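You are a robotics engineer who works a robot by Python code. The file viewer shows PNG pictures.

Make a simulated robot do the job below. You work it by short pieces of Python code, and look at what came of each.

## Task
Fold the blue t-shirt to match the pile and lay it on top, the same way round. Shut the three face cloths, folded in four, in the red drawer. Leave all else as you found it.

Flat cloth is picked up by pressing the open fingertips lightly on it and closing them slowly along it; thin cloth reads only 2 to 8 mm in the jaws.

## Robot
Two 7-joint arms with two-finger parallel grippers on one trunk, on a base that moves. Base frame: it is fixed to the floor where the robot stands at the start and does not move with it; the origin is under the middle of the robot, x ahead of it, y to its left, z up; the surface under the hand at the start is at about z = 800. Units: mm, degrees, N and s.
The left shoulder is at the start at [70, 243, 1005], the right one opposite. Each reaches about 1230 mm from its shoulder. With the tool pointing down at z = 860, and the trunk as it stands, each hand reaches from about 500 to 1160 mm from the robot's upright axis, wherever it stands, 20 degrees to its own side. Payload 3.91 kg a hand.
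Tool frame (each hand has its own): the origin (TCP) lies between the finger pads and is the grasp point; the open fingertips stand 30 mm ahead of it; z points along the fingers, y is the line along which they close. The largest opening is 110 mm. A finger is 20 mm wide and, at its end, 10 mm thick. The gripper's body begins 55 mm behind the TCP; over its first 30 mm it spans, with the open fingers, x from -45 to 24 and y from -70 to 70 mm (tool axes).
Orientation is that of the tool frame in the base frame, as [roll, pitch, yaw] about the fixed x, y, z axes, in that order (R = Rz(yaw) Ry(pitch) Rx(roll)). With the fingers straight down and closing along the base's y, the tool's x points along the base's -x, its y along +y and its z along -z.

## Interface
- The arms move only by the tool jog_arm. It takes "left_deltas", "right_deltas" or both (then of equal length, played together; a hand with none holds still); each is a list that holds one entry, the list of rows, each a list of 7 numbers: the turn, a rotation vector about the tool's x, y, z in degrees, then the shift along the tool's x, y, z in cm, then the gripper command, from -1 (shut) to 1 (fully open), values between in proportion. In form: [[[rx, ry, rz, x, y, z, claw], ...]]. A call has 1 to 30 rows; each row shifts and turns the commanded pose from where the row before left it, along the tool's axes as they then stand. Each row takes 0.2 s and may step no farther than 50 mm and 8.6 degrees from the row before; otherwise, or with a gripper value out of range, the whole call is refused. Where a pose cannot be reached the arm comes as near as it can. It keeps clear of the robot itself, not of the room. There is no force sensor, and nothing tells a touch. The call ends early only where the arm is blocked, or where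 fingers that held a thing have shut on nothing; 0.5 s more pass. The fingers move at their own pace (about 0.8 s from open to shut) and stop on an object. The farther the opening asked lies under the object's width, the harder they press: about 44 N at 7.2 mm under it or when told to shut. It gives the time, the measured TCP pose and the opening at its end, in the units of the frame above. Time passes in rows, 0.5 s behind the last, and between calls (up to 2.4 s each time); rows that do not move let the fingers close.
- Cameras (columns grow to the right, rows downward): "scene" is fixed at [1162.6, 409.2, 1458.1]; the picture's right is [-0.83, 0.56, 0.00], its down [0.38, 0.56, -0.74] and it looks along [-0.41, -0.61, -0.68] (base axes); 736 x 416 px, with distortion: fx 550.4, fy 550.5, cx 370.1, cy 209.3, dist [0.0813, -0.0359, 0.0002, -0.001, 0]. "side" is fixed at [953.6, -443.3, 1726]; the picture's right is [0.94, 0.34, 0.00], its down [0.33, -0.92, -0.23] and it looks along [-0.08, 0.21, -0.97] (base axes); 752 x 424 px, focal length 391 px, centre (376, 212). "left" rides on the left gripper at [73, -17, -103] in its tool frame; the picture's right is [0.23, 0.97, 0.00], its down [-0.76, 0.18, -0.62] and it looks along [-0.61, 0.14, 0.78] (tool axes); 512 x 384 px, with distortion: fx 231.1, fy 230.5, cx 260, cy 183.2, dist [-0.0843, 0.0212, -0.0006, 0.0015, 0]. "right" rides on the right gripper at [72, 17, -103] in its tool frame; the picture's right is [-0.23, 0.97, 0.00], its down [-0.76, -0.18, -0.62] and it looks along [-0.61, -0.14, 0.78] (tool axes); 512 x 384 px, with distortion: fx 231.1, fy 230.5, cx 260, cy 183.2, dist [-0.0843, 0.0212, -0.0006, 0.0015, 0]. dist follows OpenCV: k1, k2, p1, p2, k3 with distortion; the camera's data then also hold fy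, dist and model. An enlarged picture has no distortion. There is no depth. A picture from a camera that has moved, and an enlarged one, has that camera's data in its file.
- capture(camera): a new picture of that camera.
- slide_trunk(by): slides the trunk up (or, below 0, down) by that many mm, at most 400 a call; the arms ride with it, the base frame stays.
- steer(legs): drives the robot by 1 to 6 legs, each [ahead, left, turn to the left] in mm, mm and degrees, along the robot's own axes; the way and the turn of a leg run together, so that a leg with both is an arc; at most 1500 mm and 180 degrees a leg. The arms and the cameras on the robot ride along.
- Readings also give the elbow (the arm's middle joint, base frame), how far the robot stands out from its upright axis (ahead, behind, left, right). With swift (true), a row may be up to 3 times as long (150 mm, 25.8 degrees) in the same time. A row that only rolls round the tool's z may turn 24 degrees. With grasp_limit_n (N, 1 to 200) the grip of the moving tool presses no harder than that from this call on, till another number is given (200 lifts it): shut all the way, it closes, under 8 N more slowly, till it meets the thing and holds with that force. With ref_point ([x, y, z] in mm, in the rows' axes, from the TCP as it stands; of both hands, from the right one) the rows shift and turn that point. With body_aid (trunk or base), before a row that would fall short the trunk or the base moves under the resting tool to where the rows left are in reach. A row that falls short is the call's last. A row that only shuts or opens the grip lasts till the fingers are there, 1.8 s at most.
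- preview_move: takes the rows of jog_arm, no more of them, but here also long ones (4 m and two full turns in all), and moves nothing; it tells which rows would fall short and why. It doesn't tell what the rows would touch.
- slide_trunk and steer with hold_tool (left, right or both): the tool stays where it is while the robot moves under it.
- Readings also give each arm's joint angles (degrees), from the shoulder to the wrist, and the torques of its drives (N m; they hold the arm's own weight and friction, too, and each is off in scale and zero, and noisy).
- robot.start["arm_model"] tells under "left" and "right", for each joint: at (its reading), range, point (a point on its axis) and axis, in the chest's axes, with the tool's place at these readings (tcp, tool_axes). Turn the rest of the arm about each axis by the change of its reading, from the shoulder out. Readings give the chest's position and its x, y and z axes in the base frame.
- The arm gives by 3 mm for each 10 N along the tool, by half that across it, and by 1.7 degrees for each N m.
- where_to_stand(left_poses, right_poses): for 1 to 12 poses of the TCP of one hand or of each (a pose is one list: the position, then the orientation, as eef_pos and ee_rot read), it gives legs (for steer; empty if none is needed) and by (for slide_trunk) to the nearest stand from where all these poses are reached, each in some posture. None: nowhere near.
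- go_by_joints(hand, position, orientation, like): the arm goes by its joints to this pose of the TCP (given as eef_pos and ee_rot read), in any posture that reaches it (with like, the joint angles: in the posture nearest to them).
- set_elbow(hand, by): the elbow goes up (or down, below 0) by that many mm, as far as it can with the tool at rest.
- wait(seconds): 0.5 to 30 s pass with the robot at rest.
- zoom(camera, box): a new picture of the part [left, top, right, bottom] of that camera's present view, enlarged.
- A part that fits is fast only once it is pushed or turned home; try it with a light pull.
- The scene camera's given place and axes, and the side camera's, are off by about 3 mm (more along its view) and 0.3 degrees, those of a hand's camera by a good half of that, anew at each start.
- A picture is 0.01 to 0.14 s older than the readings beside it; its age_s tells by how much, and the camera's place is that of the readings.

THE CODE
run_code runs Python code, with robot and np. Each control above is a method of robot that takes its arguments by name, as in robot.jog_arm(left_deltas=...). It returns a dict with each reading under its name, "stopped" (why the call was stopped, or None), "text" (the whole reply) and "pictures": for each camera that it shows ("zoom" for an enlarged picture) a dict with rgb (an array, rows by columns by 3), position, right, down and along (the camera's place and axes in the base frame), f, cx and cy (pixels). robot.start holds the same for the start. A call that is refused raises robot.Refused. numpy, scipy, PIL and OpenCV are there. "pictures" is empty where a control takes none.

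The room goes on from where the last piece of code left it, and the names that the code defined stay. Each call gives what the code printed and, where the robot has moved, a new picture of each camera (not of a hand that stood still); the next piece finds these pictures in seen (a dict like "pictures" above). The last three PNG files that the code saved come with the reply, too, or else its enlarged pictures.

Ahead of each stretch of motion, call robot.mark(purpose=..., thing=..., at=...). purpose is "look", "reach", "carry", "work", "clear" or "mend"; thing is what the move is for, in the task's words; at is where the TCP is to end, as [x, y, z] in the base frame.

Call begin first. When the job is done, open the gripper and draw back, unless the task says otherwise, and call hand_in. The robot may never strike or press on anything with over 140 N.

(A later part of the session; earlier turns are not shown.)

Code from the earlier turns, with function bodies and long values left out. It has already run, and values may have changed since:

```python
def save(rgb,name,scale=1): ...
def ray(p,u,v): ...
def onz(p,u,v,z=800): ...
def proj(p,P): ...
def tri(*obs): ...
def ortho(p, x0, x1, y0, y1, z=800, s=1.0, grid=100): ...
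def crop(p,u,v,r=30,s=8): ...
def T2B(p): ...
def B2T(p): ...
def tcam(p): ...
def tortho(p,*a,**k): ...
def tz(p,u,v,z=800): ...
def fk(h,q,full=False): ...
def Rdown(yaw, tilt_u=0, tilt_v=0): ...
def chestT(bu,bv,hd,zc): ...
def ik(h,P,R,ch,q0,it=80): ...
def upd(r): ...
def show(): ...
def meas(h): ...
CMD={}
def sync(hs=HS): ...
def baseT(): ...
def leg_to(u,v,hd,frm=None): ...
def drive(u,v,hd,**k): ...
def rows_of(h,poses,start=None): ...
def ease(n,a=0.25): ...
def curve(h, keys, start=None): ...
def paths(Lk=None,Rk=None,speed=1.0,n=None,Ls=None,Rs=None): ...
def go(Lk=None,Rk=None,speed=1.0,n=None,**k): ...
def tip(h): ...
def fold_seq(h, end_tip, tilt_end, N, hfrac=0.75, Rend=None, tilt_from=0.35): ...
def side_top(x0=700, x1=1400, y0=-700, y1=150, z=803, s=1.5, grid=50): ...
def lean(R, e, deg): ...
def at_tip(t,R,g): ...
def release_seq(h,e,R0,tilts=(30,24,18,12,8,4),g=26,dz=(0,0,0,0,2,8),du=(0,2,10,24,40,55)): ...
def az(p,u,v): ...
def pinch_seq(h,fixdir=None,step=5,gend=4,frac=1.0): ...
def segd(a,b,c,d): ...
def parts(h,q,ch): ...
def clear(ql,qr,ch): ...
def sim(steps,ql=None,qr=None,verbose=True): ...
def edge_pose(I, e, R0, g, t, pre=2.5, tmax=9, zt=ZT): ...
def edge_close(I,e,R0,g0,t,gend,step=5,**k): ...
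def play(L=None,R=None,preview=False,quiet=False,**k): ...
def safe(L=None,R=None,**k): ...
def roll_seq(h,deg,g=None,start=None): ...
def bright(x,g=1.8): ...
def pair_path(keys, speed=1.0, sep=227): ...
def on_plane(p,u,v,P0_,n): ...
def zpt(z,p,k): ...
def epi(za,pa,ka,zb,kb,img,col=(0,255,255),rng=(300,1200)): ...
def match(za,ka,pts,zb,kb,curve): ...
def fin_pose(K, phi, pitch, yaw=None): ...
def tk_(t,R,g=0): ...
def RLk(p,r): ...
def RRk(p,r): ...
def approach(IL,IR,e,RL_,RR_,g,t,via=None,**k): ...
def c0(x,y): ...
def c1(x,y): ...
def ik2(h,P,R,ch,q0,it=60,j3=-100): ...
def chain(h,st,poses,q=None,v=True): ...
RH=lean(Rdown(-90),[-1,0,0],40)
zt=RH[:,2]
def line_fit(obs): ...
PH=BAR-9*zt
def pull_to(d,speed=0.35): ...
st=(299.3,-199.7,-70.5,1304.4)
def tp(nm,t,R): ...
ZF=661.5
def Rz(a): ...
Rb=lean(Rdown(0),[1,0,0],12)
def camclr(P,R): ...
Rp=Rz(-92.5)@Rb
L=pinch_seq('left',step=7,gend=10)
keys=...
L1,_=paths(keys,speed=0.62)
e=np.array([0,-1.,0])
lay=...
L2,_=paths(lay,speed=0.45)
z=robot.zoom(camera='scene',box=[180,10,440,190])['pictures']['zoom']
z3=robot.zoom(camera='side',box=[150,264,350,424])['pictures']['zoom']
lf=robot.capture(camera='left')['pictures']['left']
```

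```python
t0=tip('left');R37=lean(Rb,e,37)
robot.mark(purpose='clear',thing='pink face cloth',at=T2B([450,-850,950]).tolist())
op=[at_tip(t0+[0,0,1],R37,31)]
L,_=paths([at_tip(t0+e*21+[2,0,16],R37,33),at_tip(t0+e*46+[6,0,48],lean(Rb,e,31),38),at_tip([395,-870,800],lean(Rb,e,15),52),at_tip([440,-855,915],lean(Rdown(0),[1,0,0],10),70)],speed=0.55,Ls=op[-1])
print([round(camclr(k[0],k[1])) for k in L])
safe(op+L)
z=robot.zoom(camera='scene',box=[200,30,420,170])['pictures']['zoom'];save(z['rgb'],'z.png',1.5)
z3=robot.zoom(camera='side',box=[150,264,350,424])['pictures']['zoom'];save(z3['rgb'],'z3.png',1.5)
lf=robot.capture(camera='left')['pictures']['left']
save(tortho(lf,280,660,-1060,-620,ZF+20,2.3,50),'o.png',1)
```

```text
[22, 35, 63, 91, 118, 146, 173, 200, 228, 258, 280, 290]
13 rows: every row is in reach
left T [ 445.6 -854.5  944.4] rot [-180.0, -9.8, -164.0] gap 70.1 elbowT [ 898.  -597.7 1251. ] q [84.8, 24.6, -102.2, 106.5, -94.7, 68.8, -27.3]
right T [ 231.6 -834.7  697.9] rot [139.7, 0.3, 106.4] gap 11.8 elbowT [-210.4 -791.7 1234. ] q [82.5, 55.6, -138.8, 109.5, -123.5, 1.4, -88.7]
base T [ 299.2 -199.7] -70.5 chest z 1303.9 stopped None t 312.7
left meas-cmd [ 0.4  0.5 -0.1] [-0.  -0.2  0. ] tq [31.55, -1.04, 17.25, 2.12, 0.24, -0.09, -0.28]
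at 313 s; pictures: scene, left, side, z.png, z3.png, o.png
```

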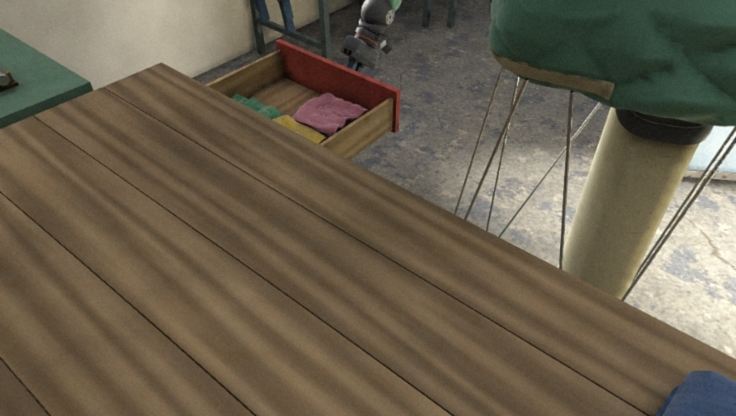

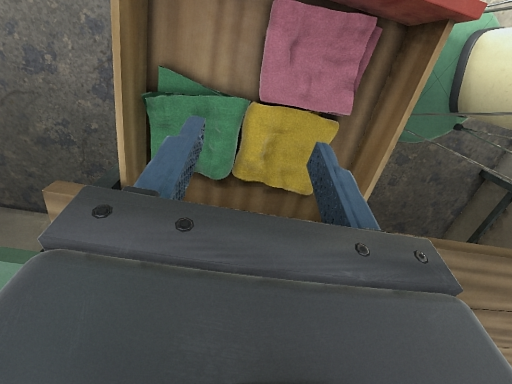

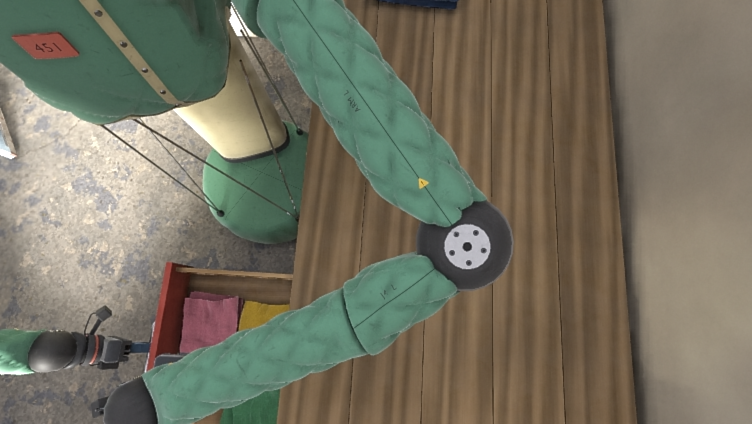

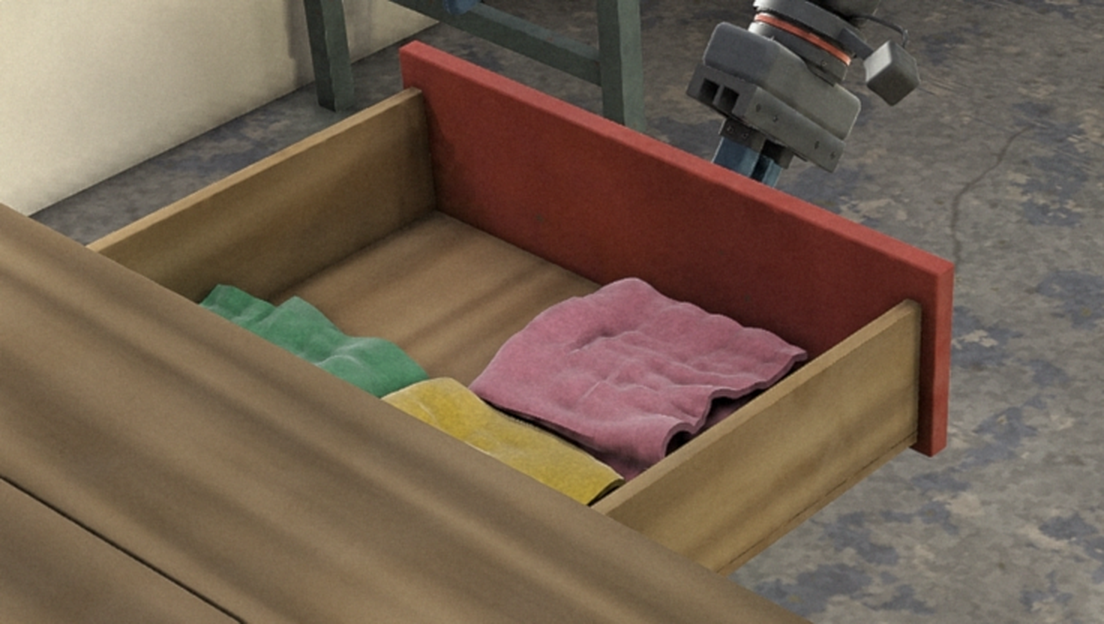

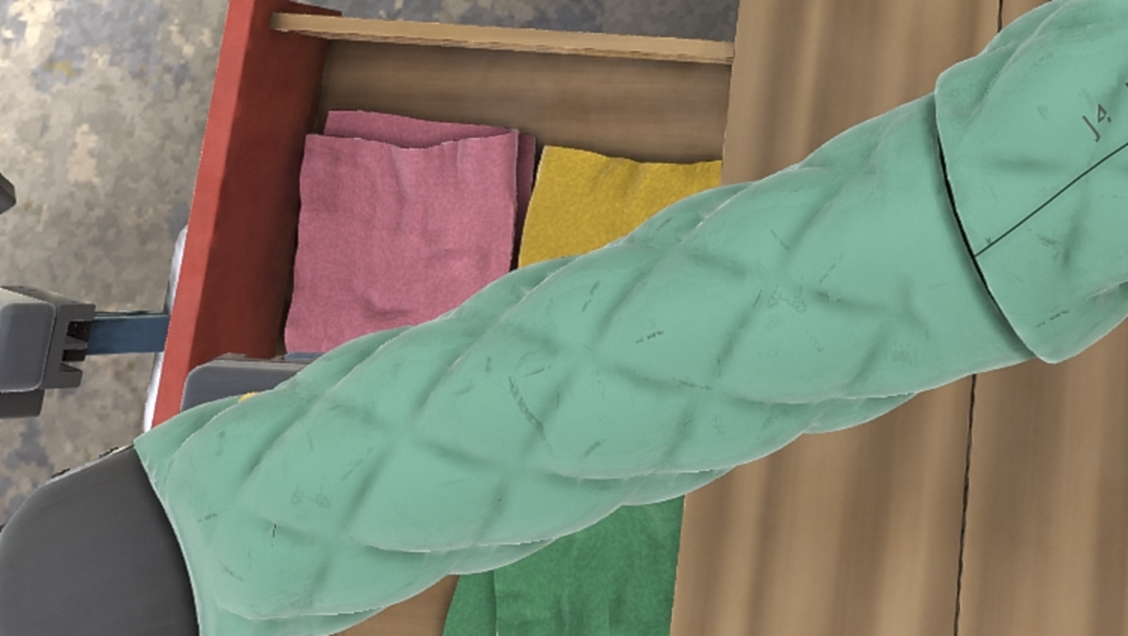

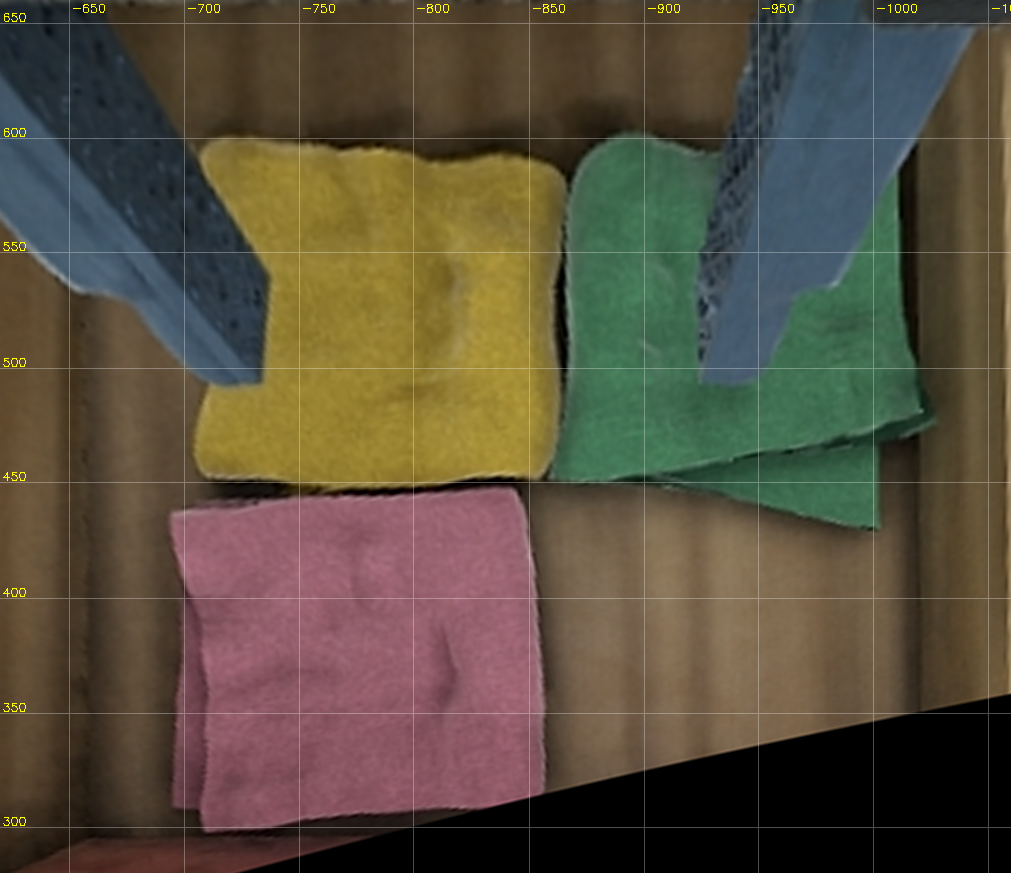

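```python
robot.mark(purpose='work',thing='red drawer',at=T2B(PH).tolist())
L,_=paths([at_tip([620,-800,965],lean(Rdown(0),[1,0,0],5),95),at_tip([860,-720,990],Rdown(0),110)],speed=0.9)
_,Rr=paths(None,[(PH+[-22,0,0],RH,0)],speed=0.38)
Rr=[(CMD['right'][0],CMD['right'][1],0)]*2+Rr
print(len(L),len(Rr))
safe(L,Rr)
z=robot.zoom(camera='side',box=[200,264,400,424])['pictures']['zoom'];save(z['rgb'],'z.png',1.5)
```

```text
11 20
20 rows: every row is in reach
left T [ 861.  -719.4 1020. ] rot [-179.8, 0.0, -164.2] gap 110.0 elbowT [1083.4 -274.2 1313. ] q [93.7, 65.0, -104.7, 116.1, -94.1, 78.7, -58.2]
right T [ 530.9 -832.9  697.9] rot [140.3, 0.3, 106.3] gap 11.8 elbowT [ -20.6 -840.9 1112. ] q [67.3, 33.4, -112.7, 98.9, -130.0, 21.1, -74.3]
base T [ 299.2 -199.7] -70.5 chest z 1305.2 stopped None t 317.6
left meas-cmd [1.  0.6 0. ] [-0.2  0.  -0.2] tq [23.07, -2.24, 16.04, 0.53, 0.12, 0.15, -0.4]
right meas-cmd [-4.3  0.1  1.5] [-0.3  0.3  0.3] tq [42.59, -3.63, 20.89, 2.59, -0.36, -1.94, 0.36]
at 318 s; pictures: scene, right, left, side, z.png
```

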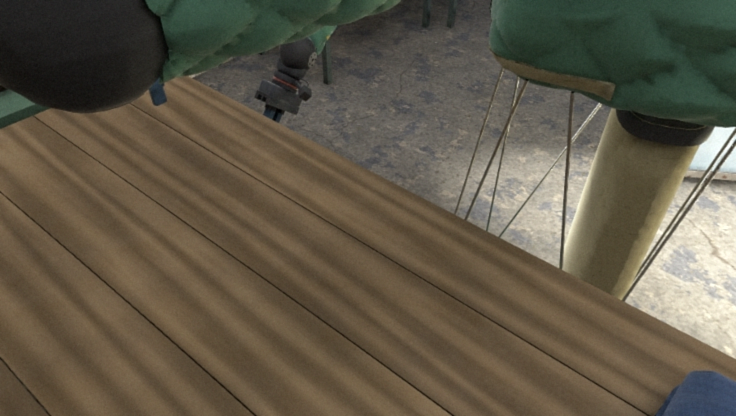

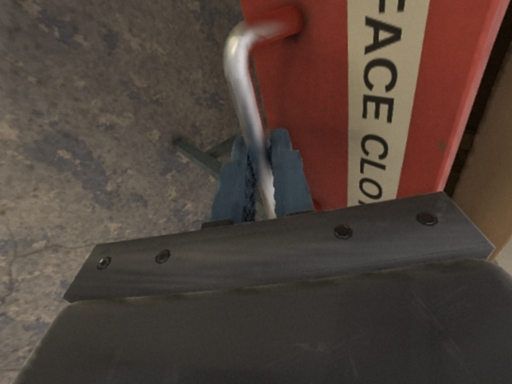

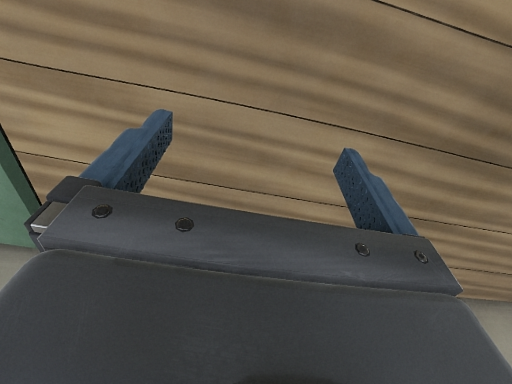

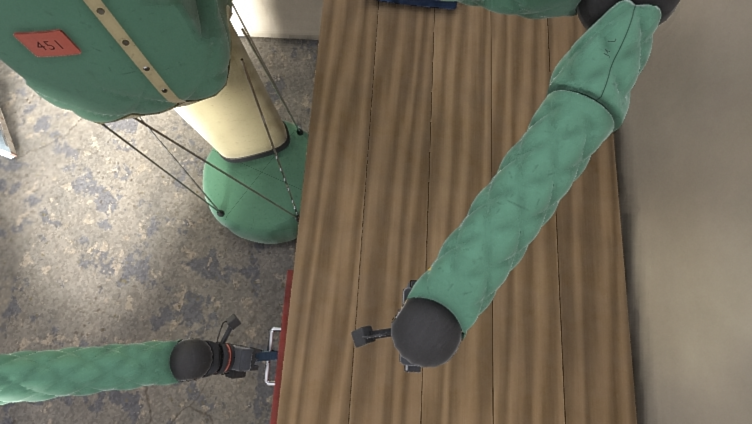

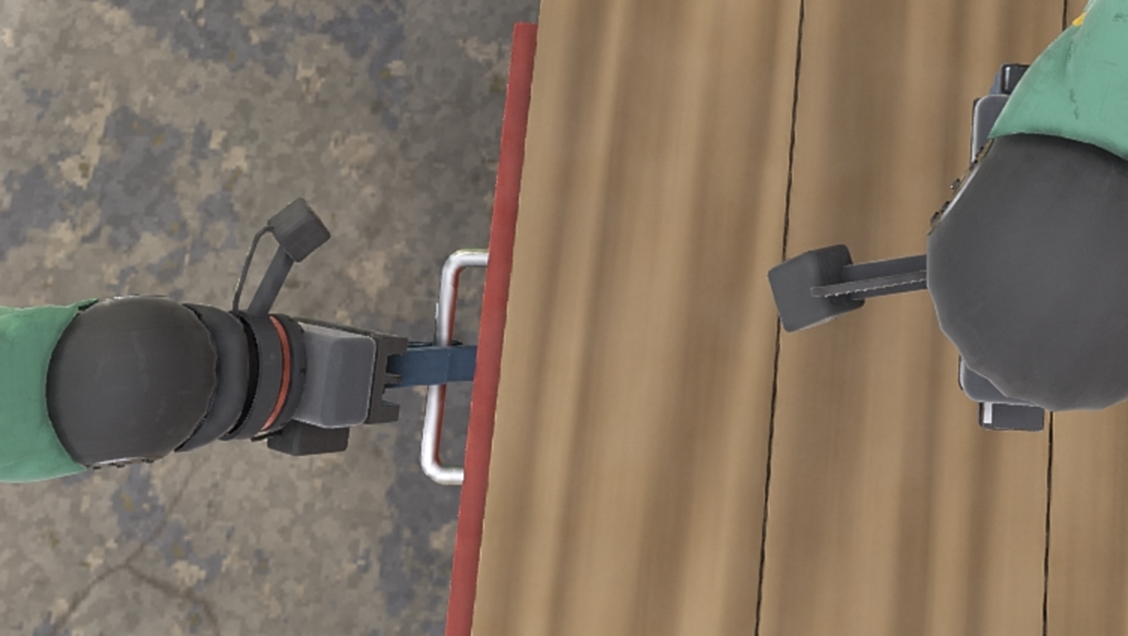

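```python
robot.mark(purpose='work',thing='red drawer',at=T2B(PH).tolist())
_,Rr=paths(None,[(PH+[8,0,0],RH,0)],speed=0.15)
print(len(Rr));safe(None,Rr)
print('from closed',(meas('right')[0]-PH).round(1))
z=robot.zoom(camera='side',box=[200,264,400,424])['pictures']['zoom'];save(z['rgb'],'z.png',1.5)
zr=robot.capture(camera='right')['pictures']['right'];save(zr['rgb'],'zr.png',2)
```

```text
5
5 rows: every row is in reach
left T [ 859.8 -719.9 1020.2] rot [-179.8, 0.0, -164.2] gap 110.0 elbowT [1082.8 -276.2 1318. ] q [94.5, 64.9, -106.0, 116.0, -94.0, 78.0, -58.2]
right T [ 556.1 -832.7  697.7] rot [140.5, 0.3, 106.3] gap 11.8 elbowT [   6.5 -844.5 1111. ] q [67.7, 30.5, -112.9, 96.9, -129.7, 21.5, -73.1]
base T [ 299.1 -199.7] -70.5 chest z 1307.4 stopped None t 319.0
right meas-cmd [-9.1  0.3  1.3] [-0.3  0.5  0.3] tq [47.68, -10.45, 28.07, 3.45, -0.7, -3.62, 0.51]
from closed [-1.1  0.3  1.3]
at 319 s; pictures: scene, right, side, z.png, zr.png
```

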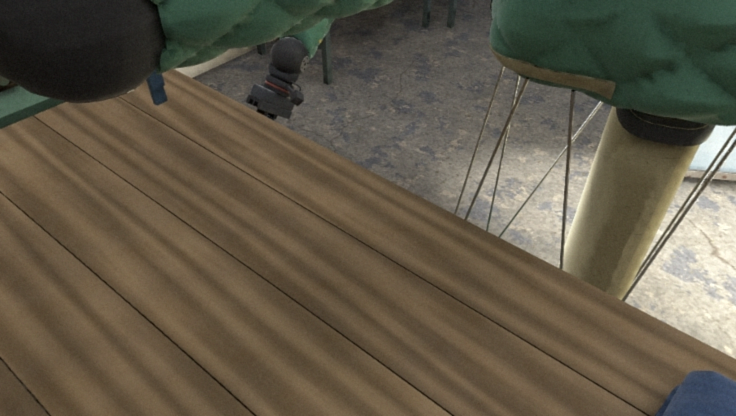

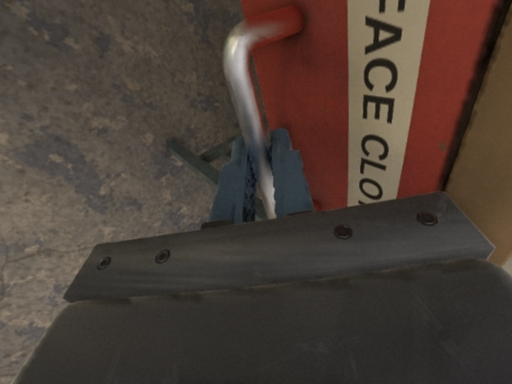

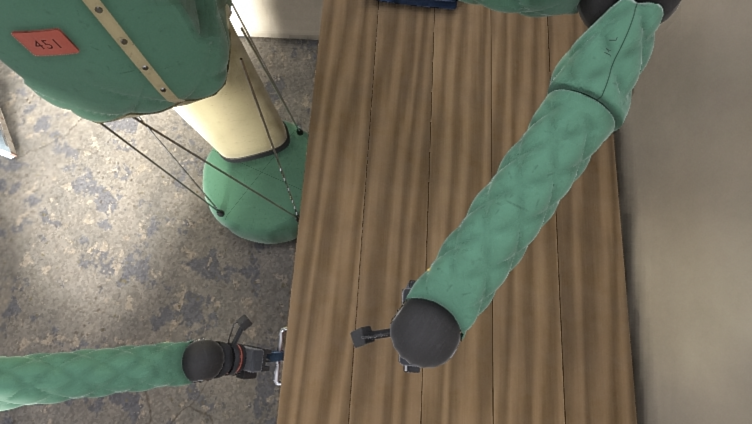

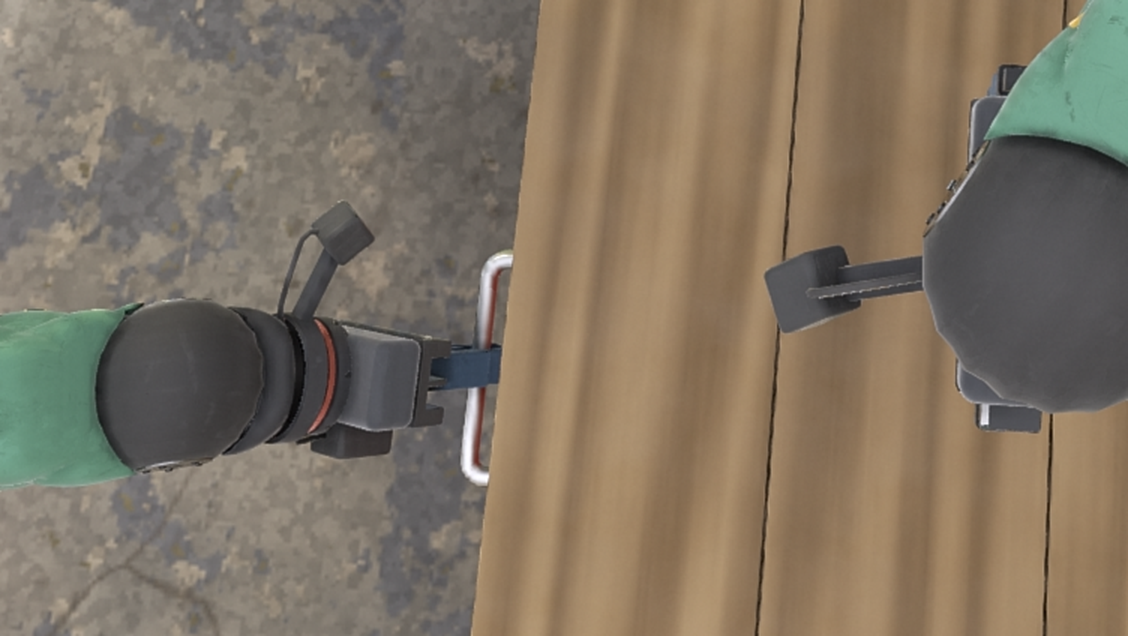

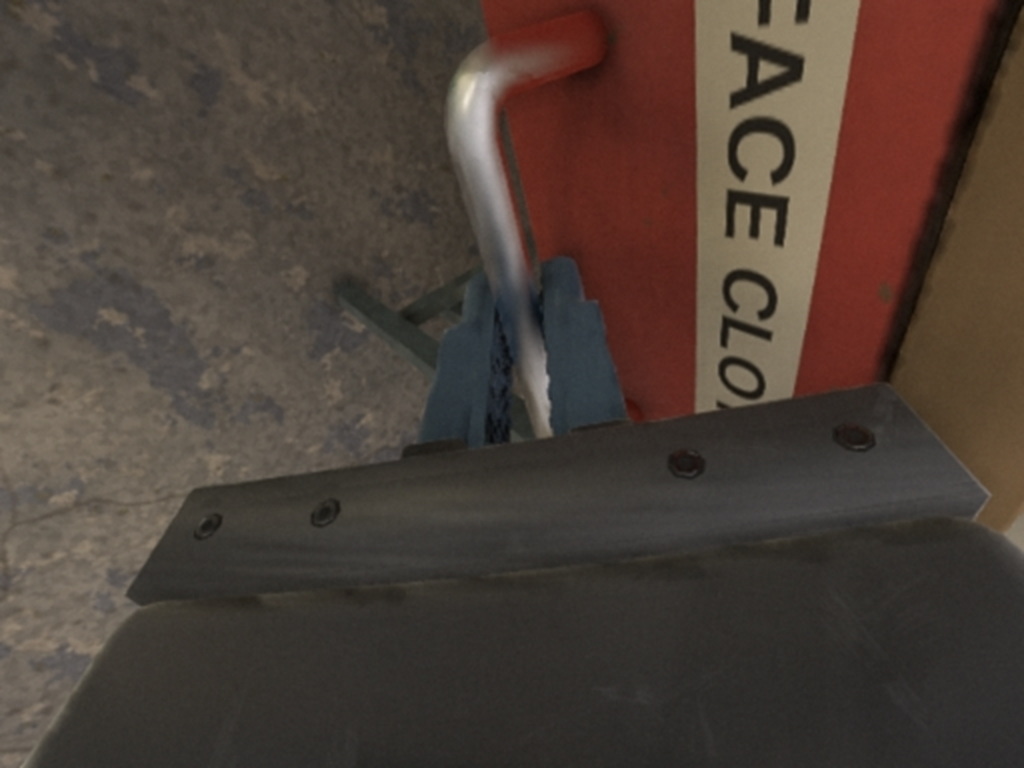

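```python
Pq=PH+[-0.5,0,0.5]
Pend=Pq-zt*190+[-20,0,0]
robot.mark(purpose='clear',thing='red drawer',at=T2B(Pend).tolist())
op=[(PH+[2,0,0.5],RH,30),(Pq,RH,30)]
_,Rr=paths(None,[(Pq-zt*45,RH,30),(Pq-zt*80,RH,45),(Pend,RH,110)],speed=0.55,Rs=op[-1])
safe(None,op+Rr)
z=robot.zoom(camera='side',box=[200,264,400,424])['pictures']['zoom'];save(z['rgb'],'z.png',1.5)
zr=robot.capture(camera='right')['pictures']['right'];save(zr['rgb'],'zr.png',2)
z2=robot.zoom(camera='scene',box=[576,330,736,416])['pictures']['zoom'];save(z2['rgb'],'z2.png',1.2)
```

```text
11 rows: every row is in reach
left T [ 861.4 -719.6 1019.8] rot [-179.8, 0.0, -164.1] gap 110.0 elbowT [1083.4 -274.2 1317. ] q [94.7, 64.9, -105.9, 116.1, -93.9, 78.2, -58.2]
right T [ 414.4 -833.   843.2] rot [140.0, 0.1, 105.8] gap 110.0 elbowT [-150.  -827.7 1236. ] q [82.1, 49.0, -118.6, 117.6, -122.3, 22.9, -77.5]
base T [ 299.3 -199.7] -70.5 chest z 1305.2 stopped None t 321.6
right meas-cmd [-0.1 -0.   0.8] [-0.1  0.  -0.2] tq [38.03, 2.34, 17.2, 2.63, -0.19, -0.76, 0.22]
at 322 s; pictures: scene, right, side, z.png, zr.png, z2.png
```

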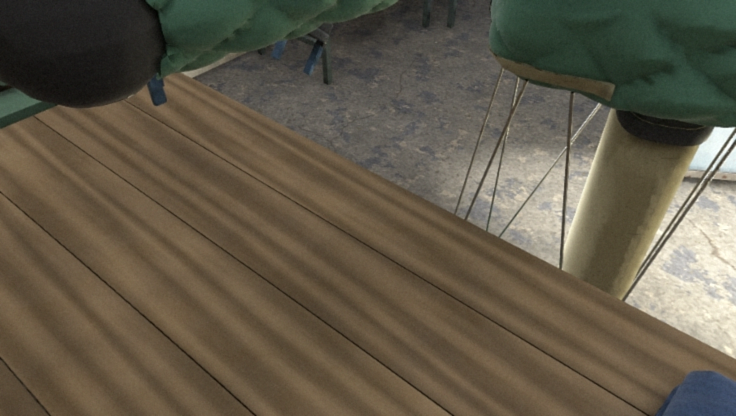

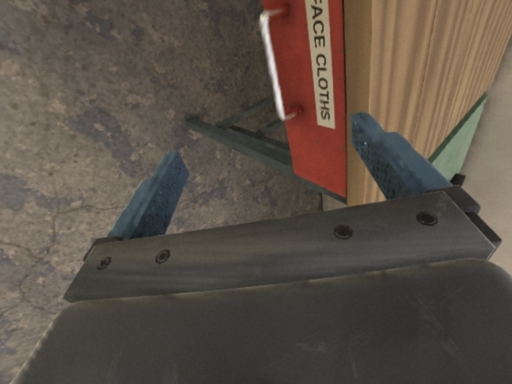

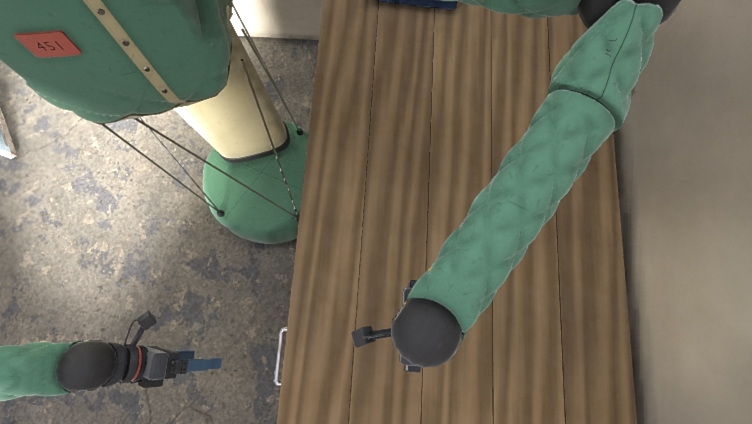

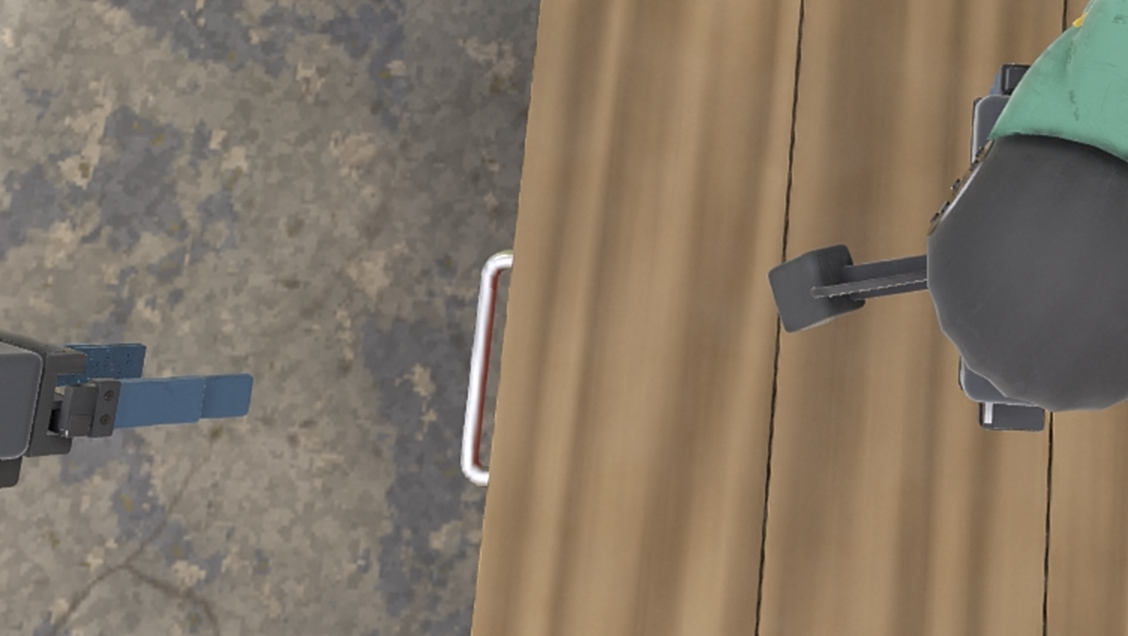

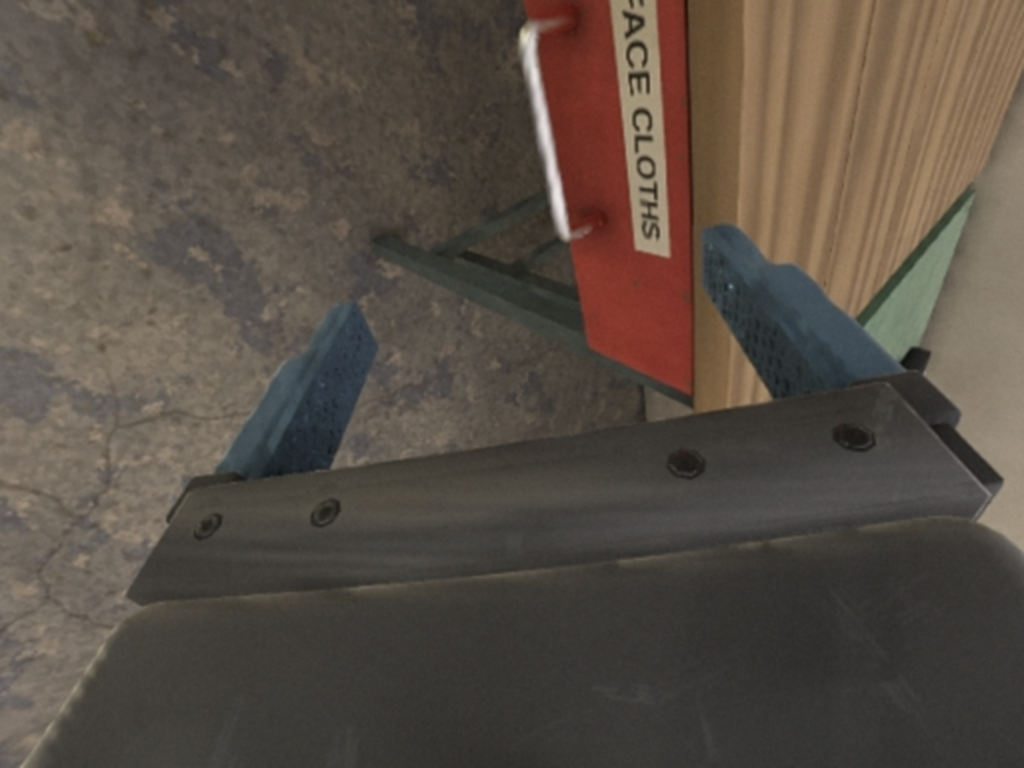

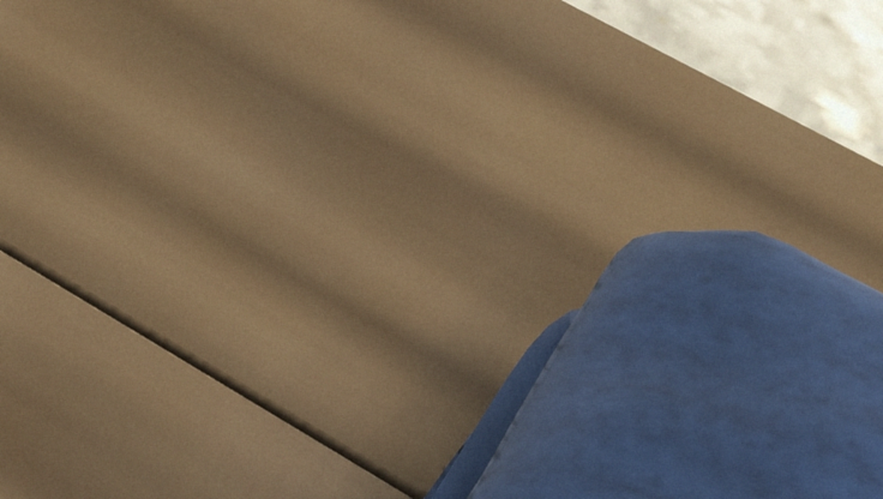

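```python
a=robot.start['pictures']['side']['rgb'];b=robot.capture(camera='side')['pictures']['side']['rgb']
save(np.hstack([a[310:400,250:320],b[310:400,250:320]]),'cmp.png',7)
for im in (a,b):
    g=im[345:370,268:290].astype(float).min(2);print([int(x) for x in g.argmax(1)[::4]])
save(np.vstack([a,b]),'both.png',1.2)
```

```text
[11, 11, 10, 10, 9, 9, 9]
[11, 11, 10, 10, 9, 9, 9]
at 322 s; pictures: cmp.png, both.png
```

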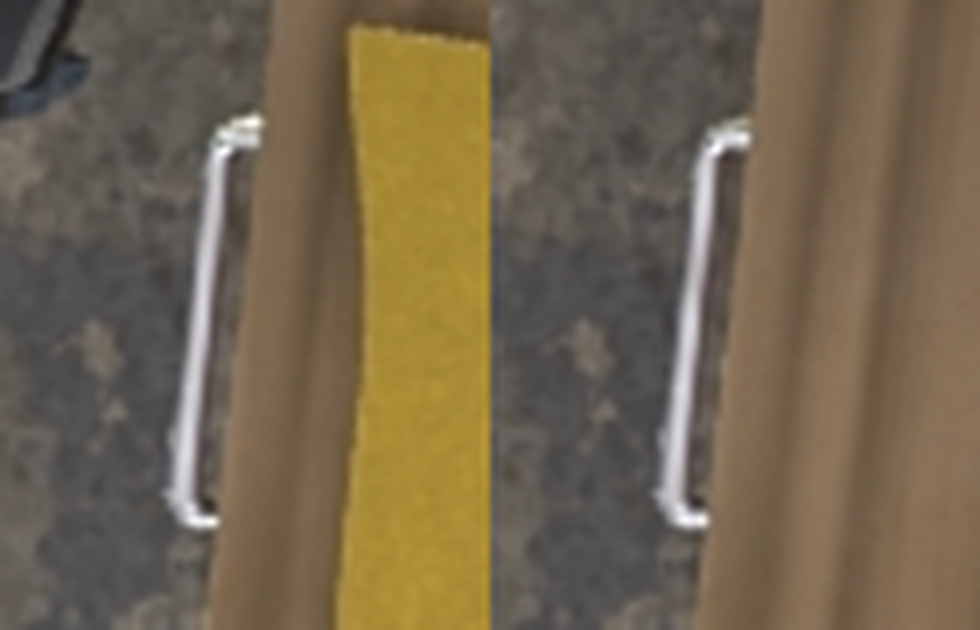

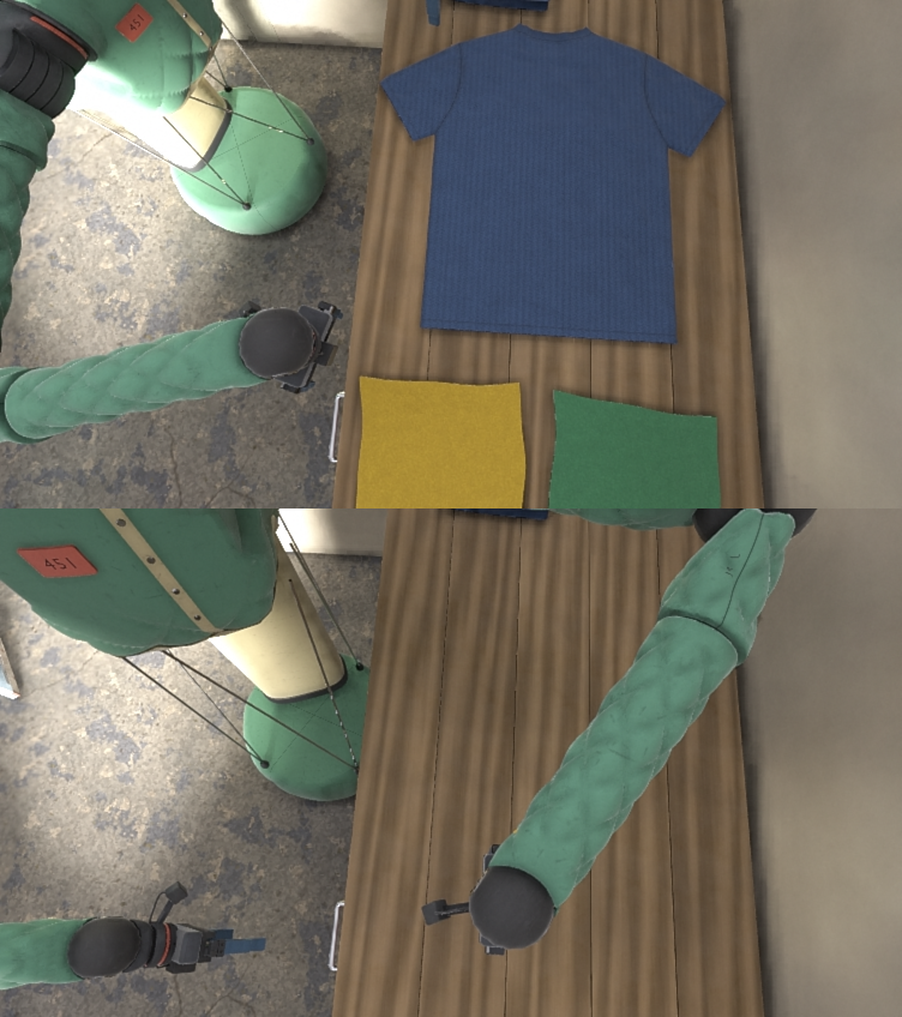

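Request:
hand_in()

```text
Handed in.
```

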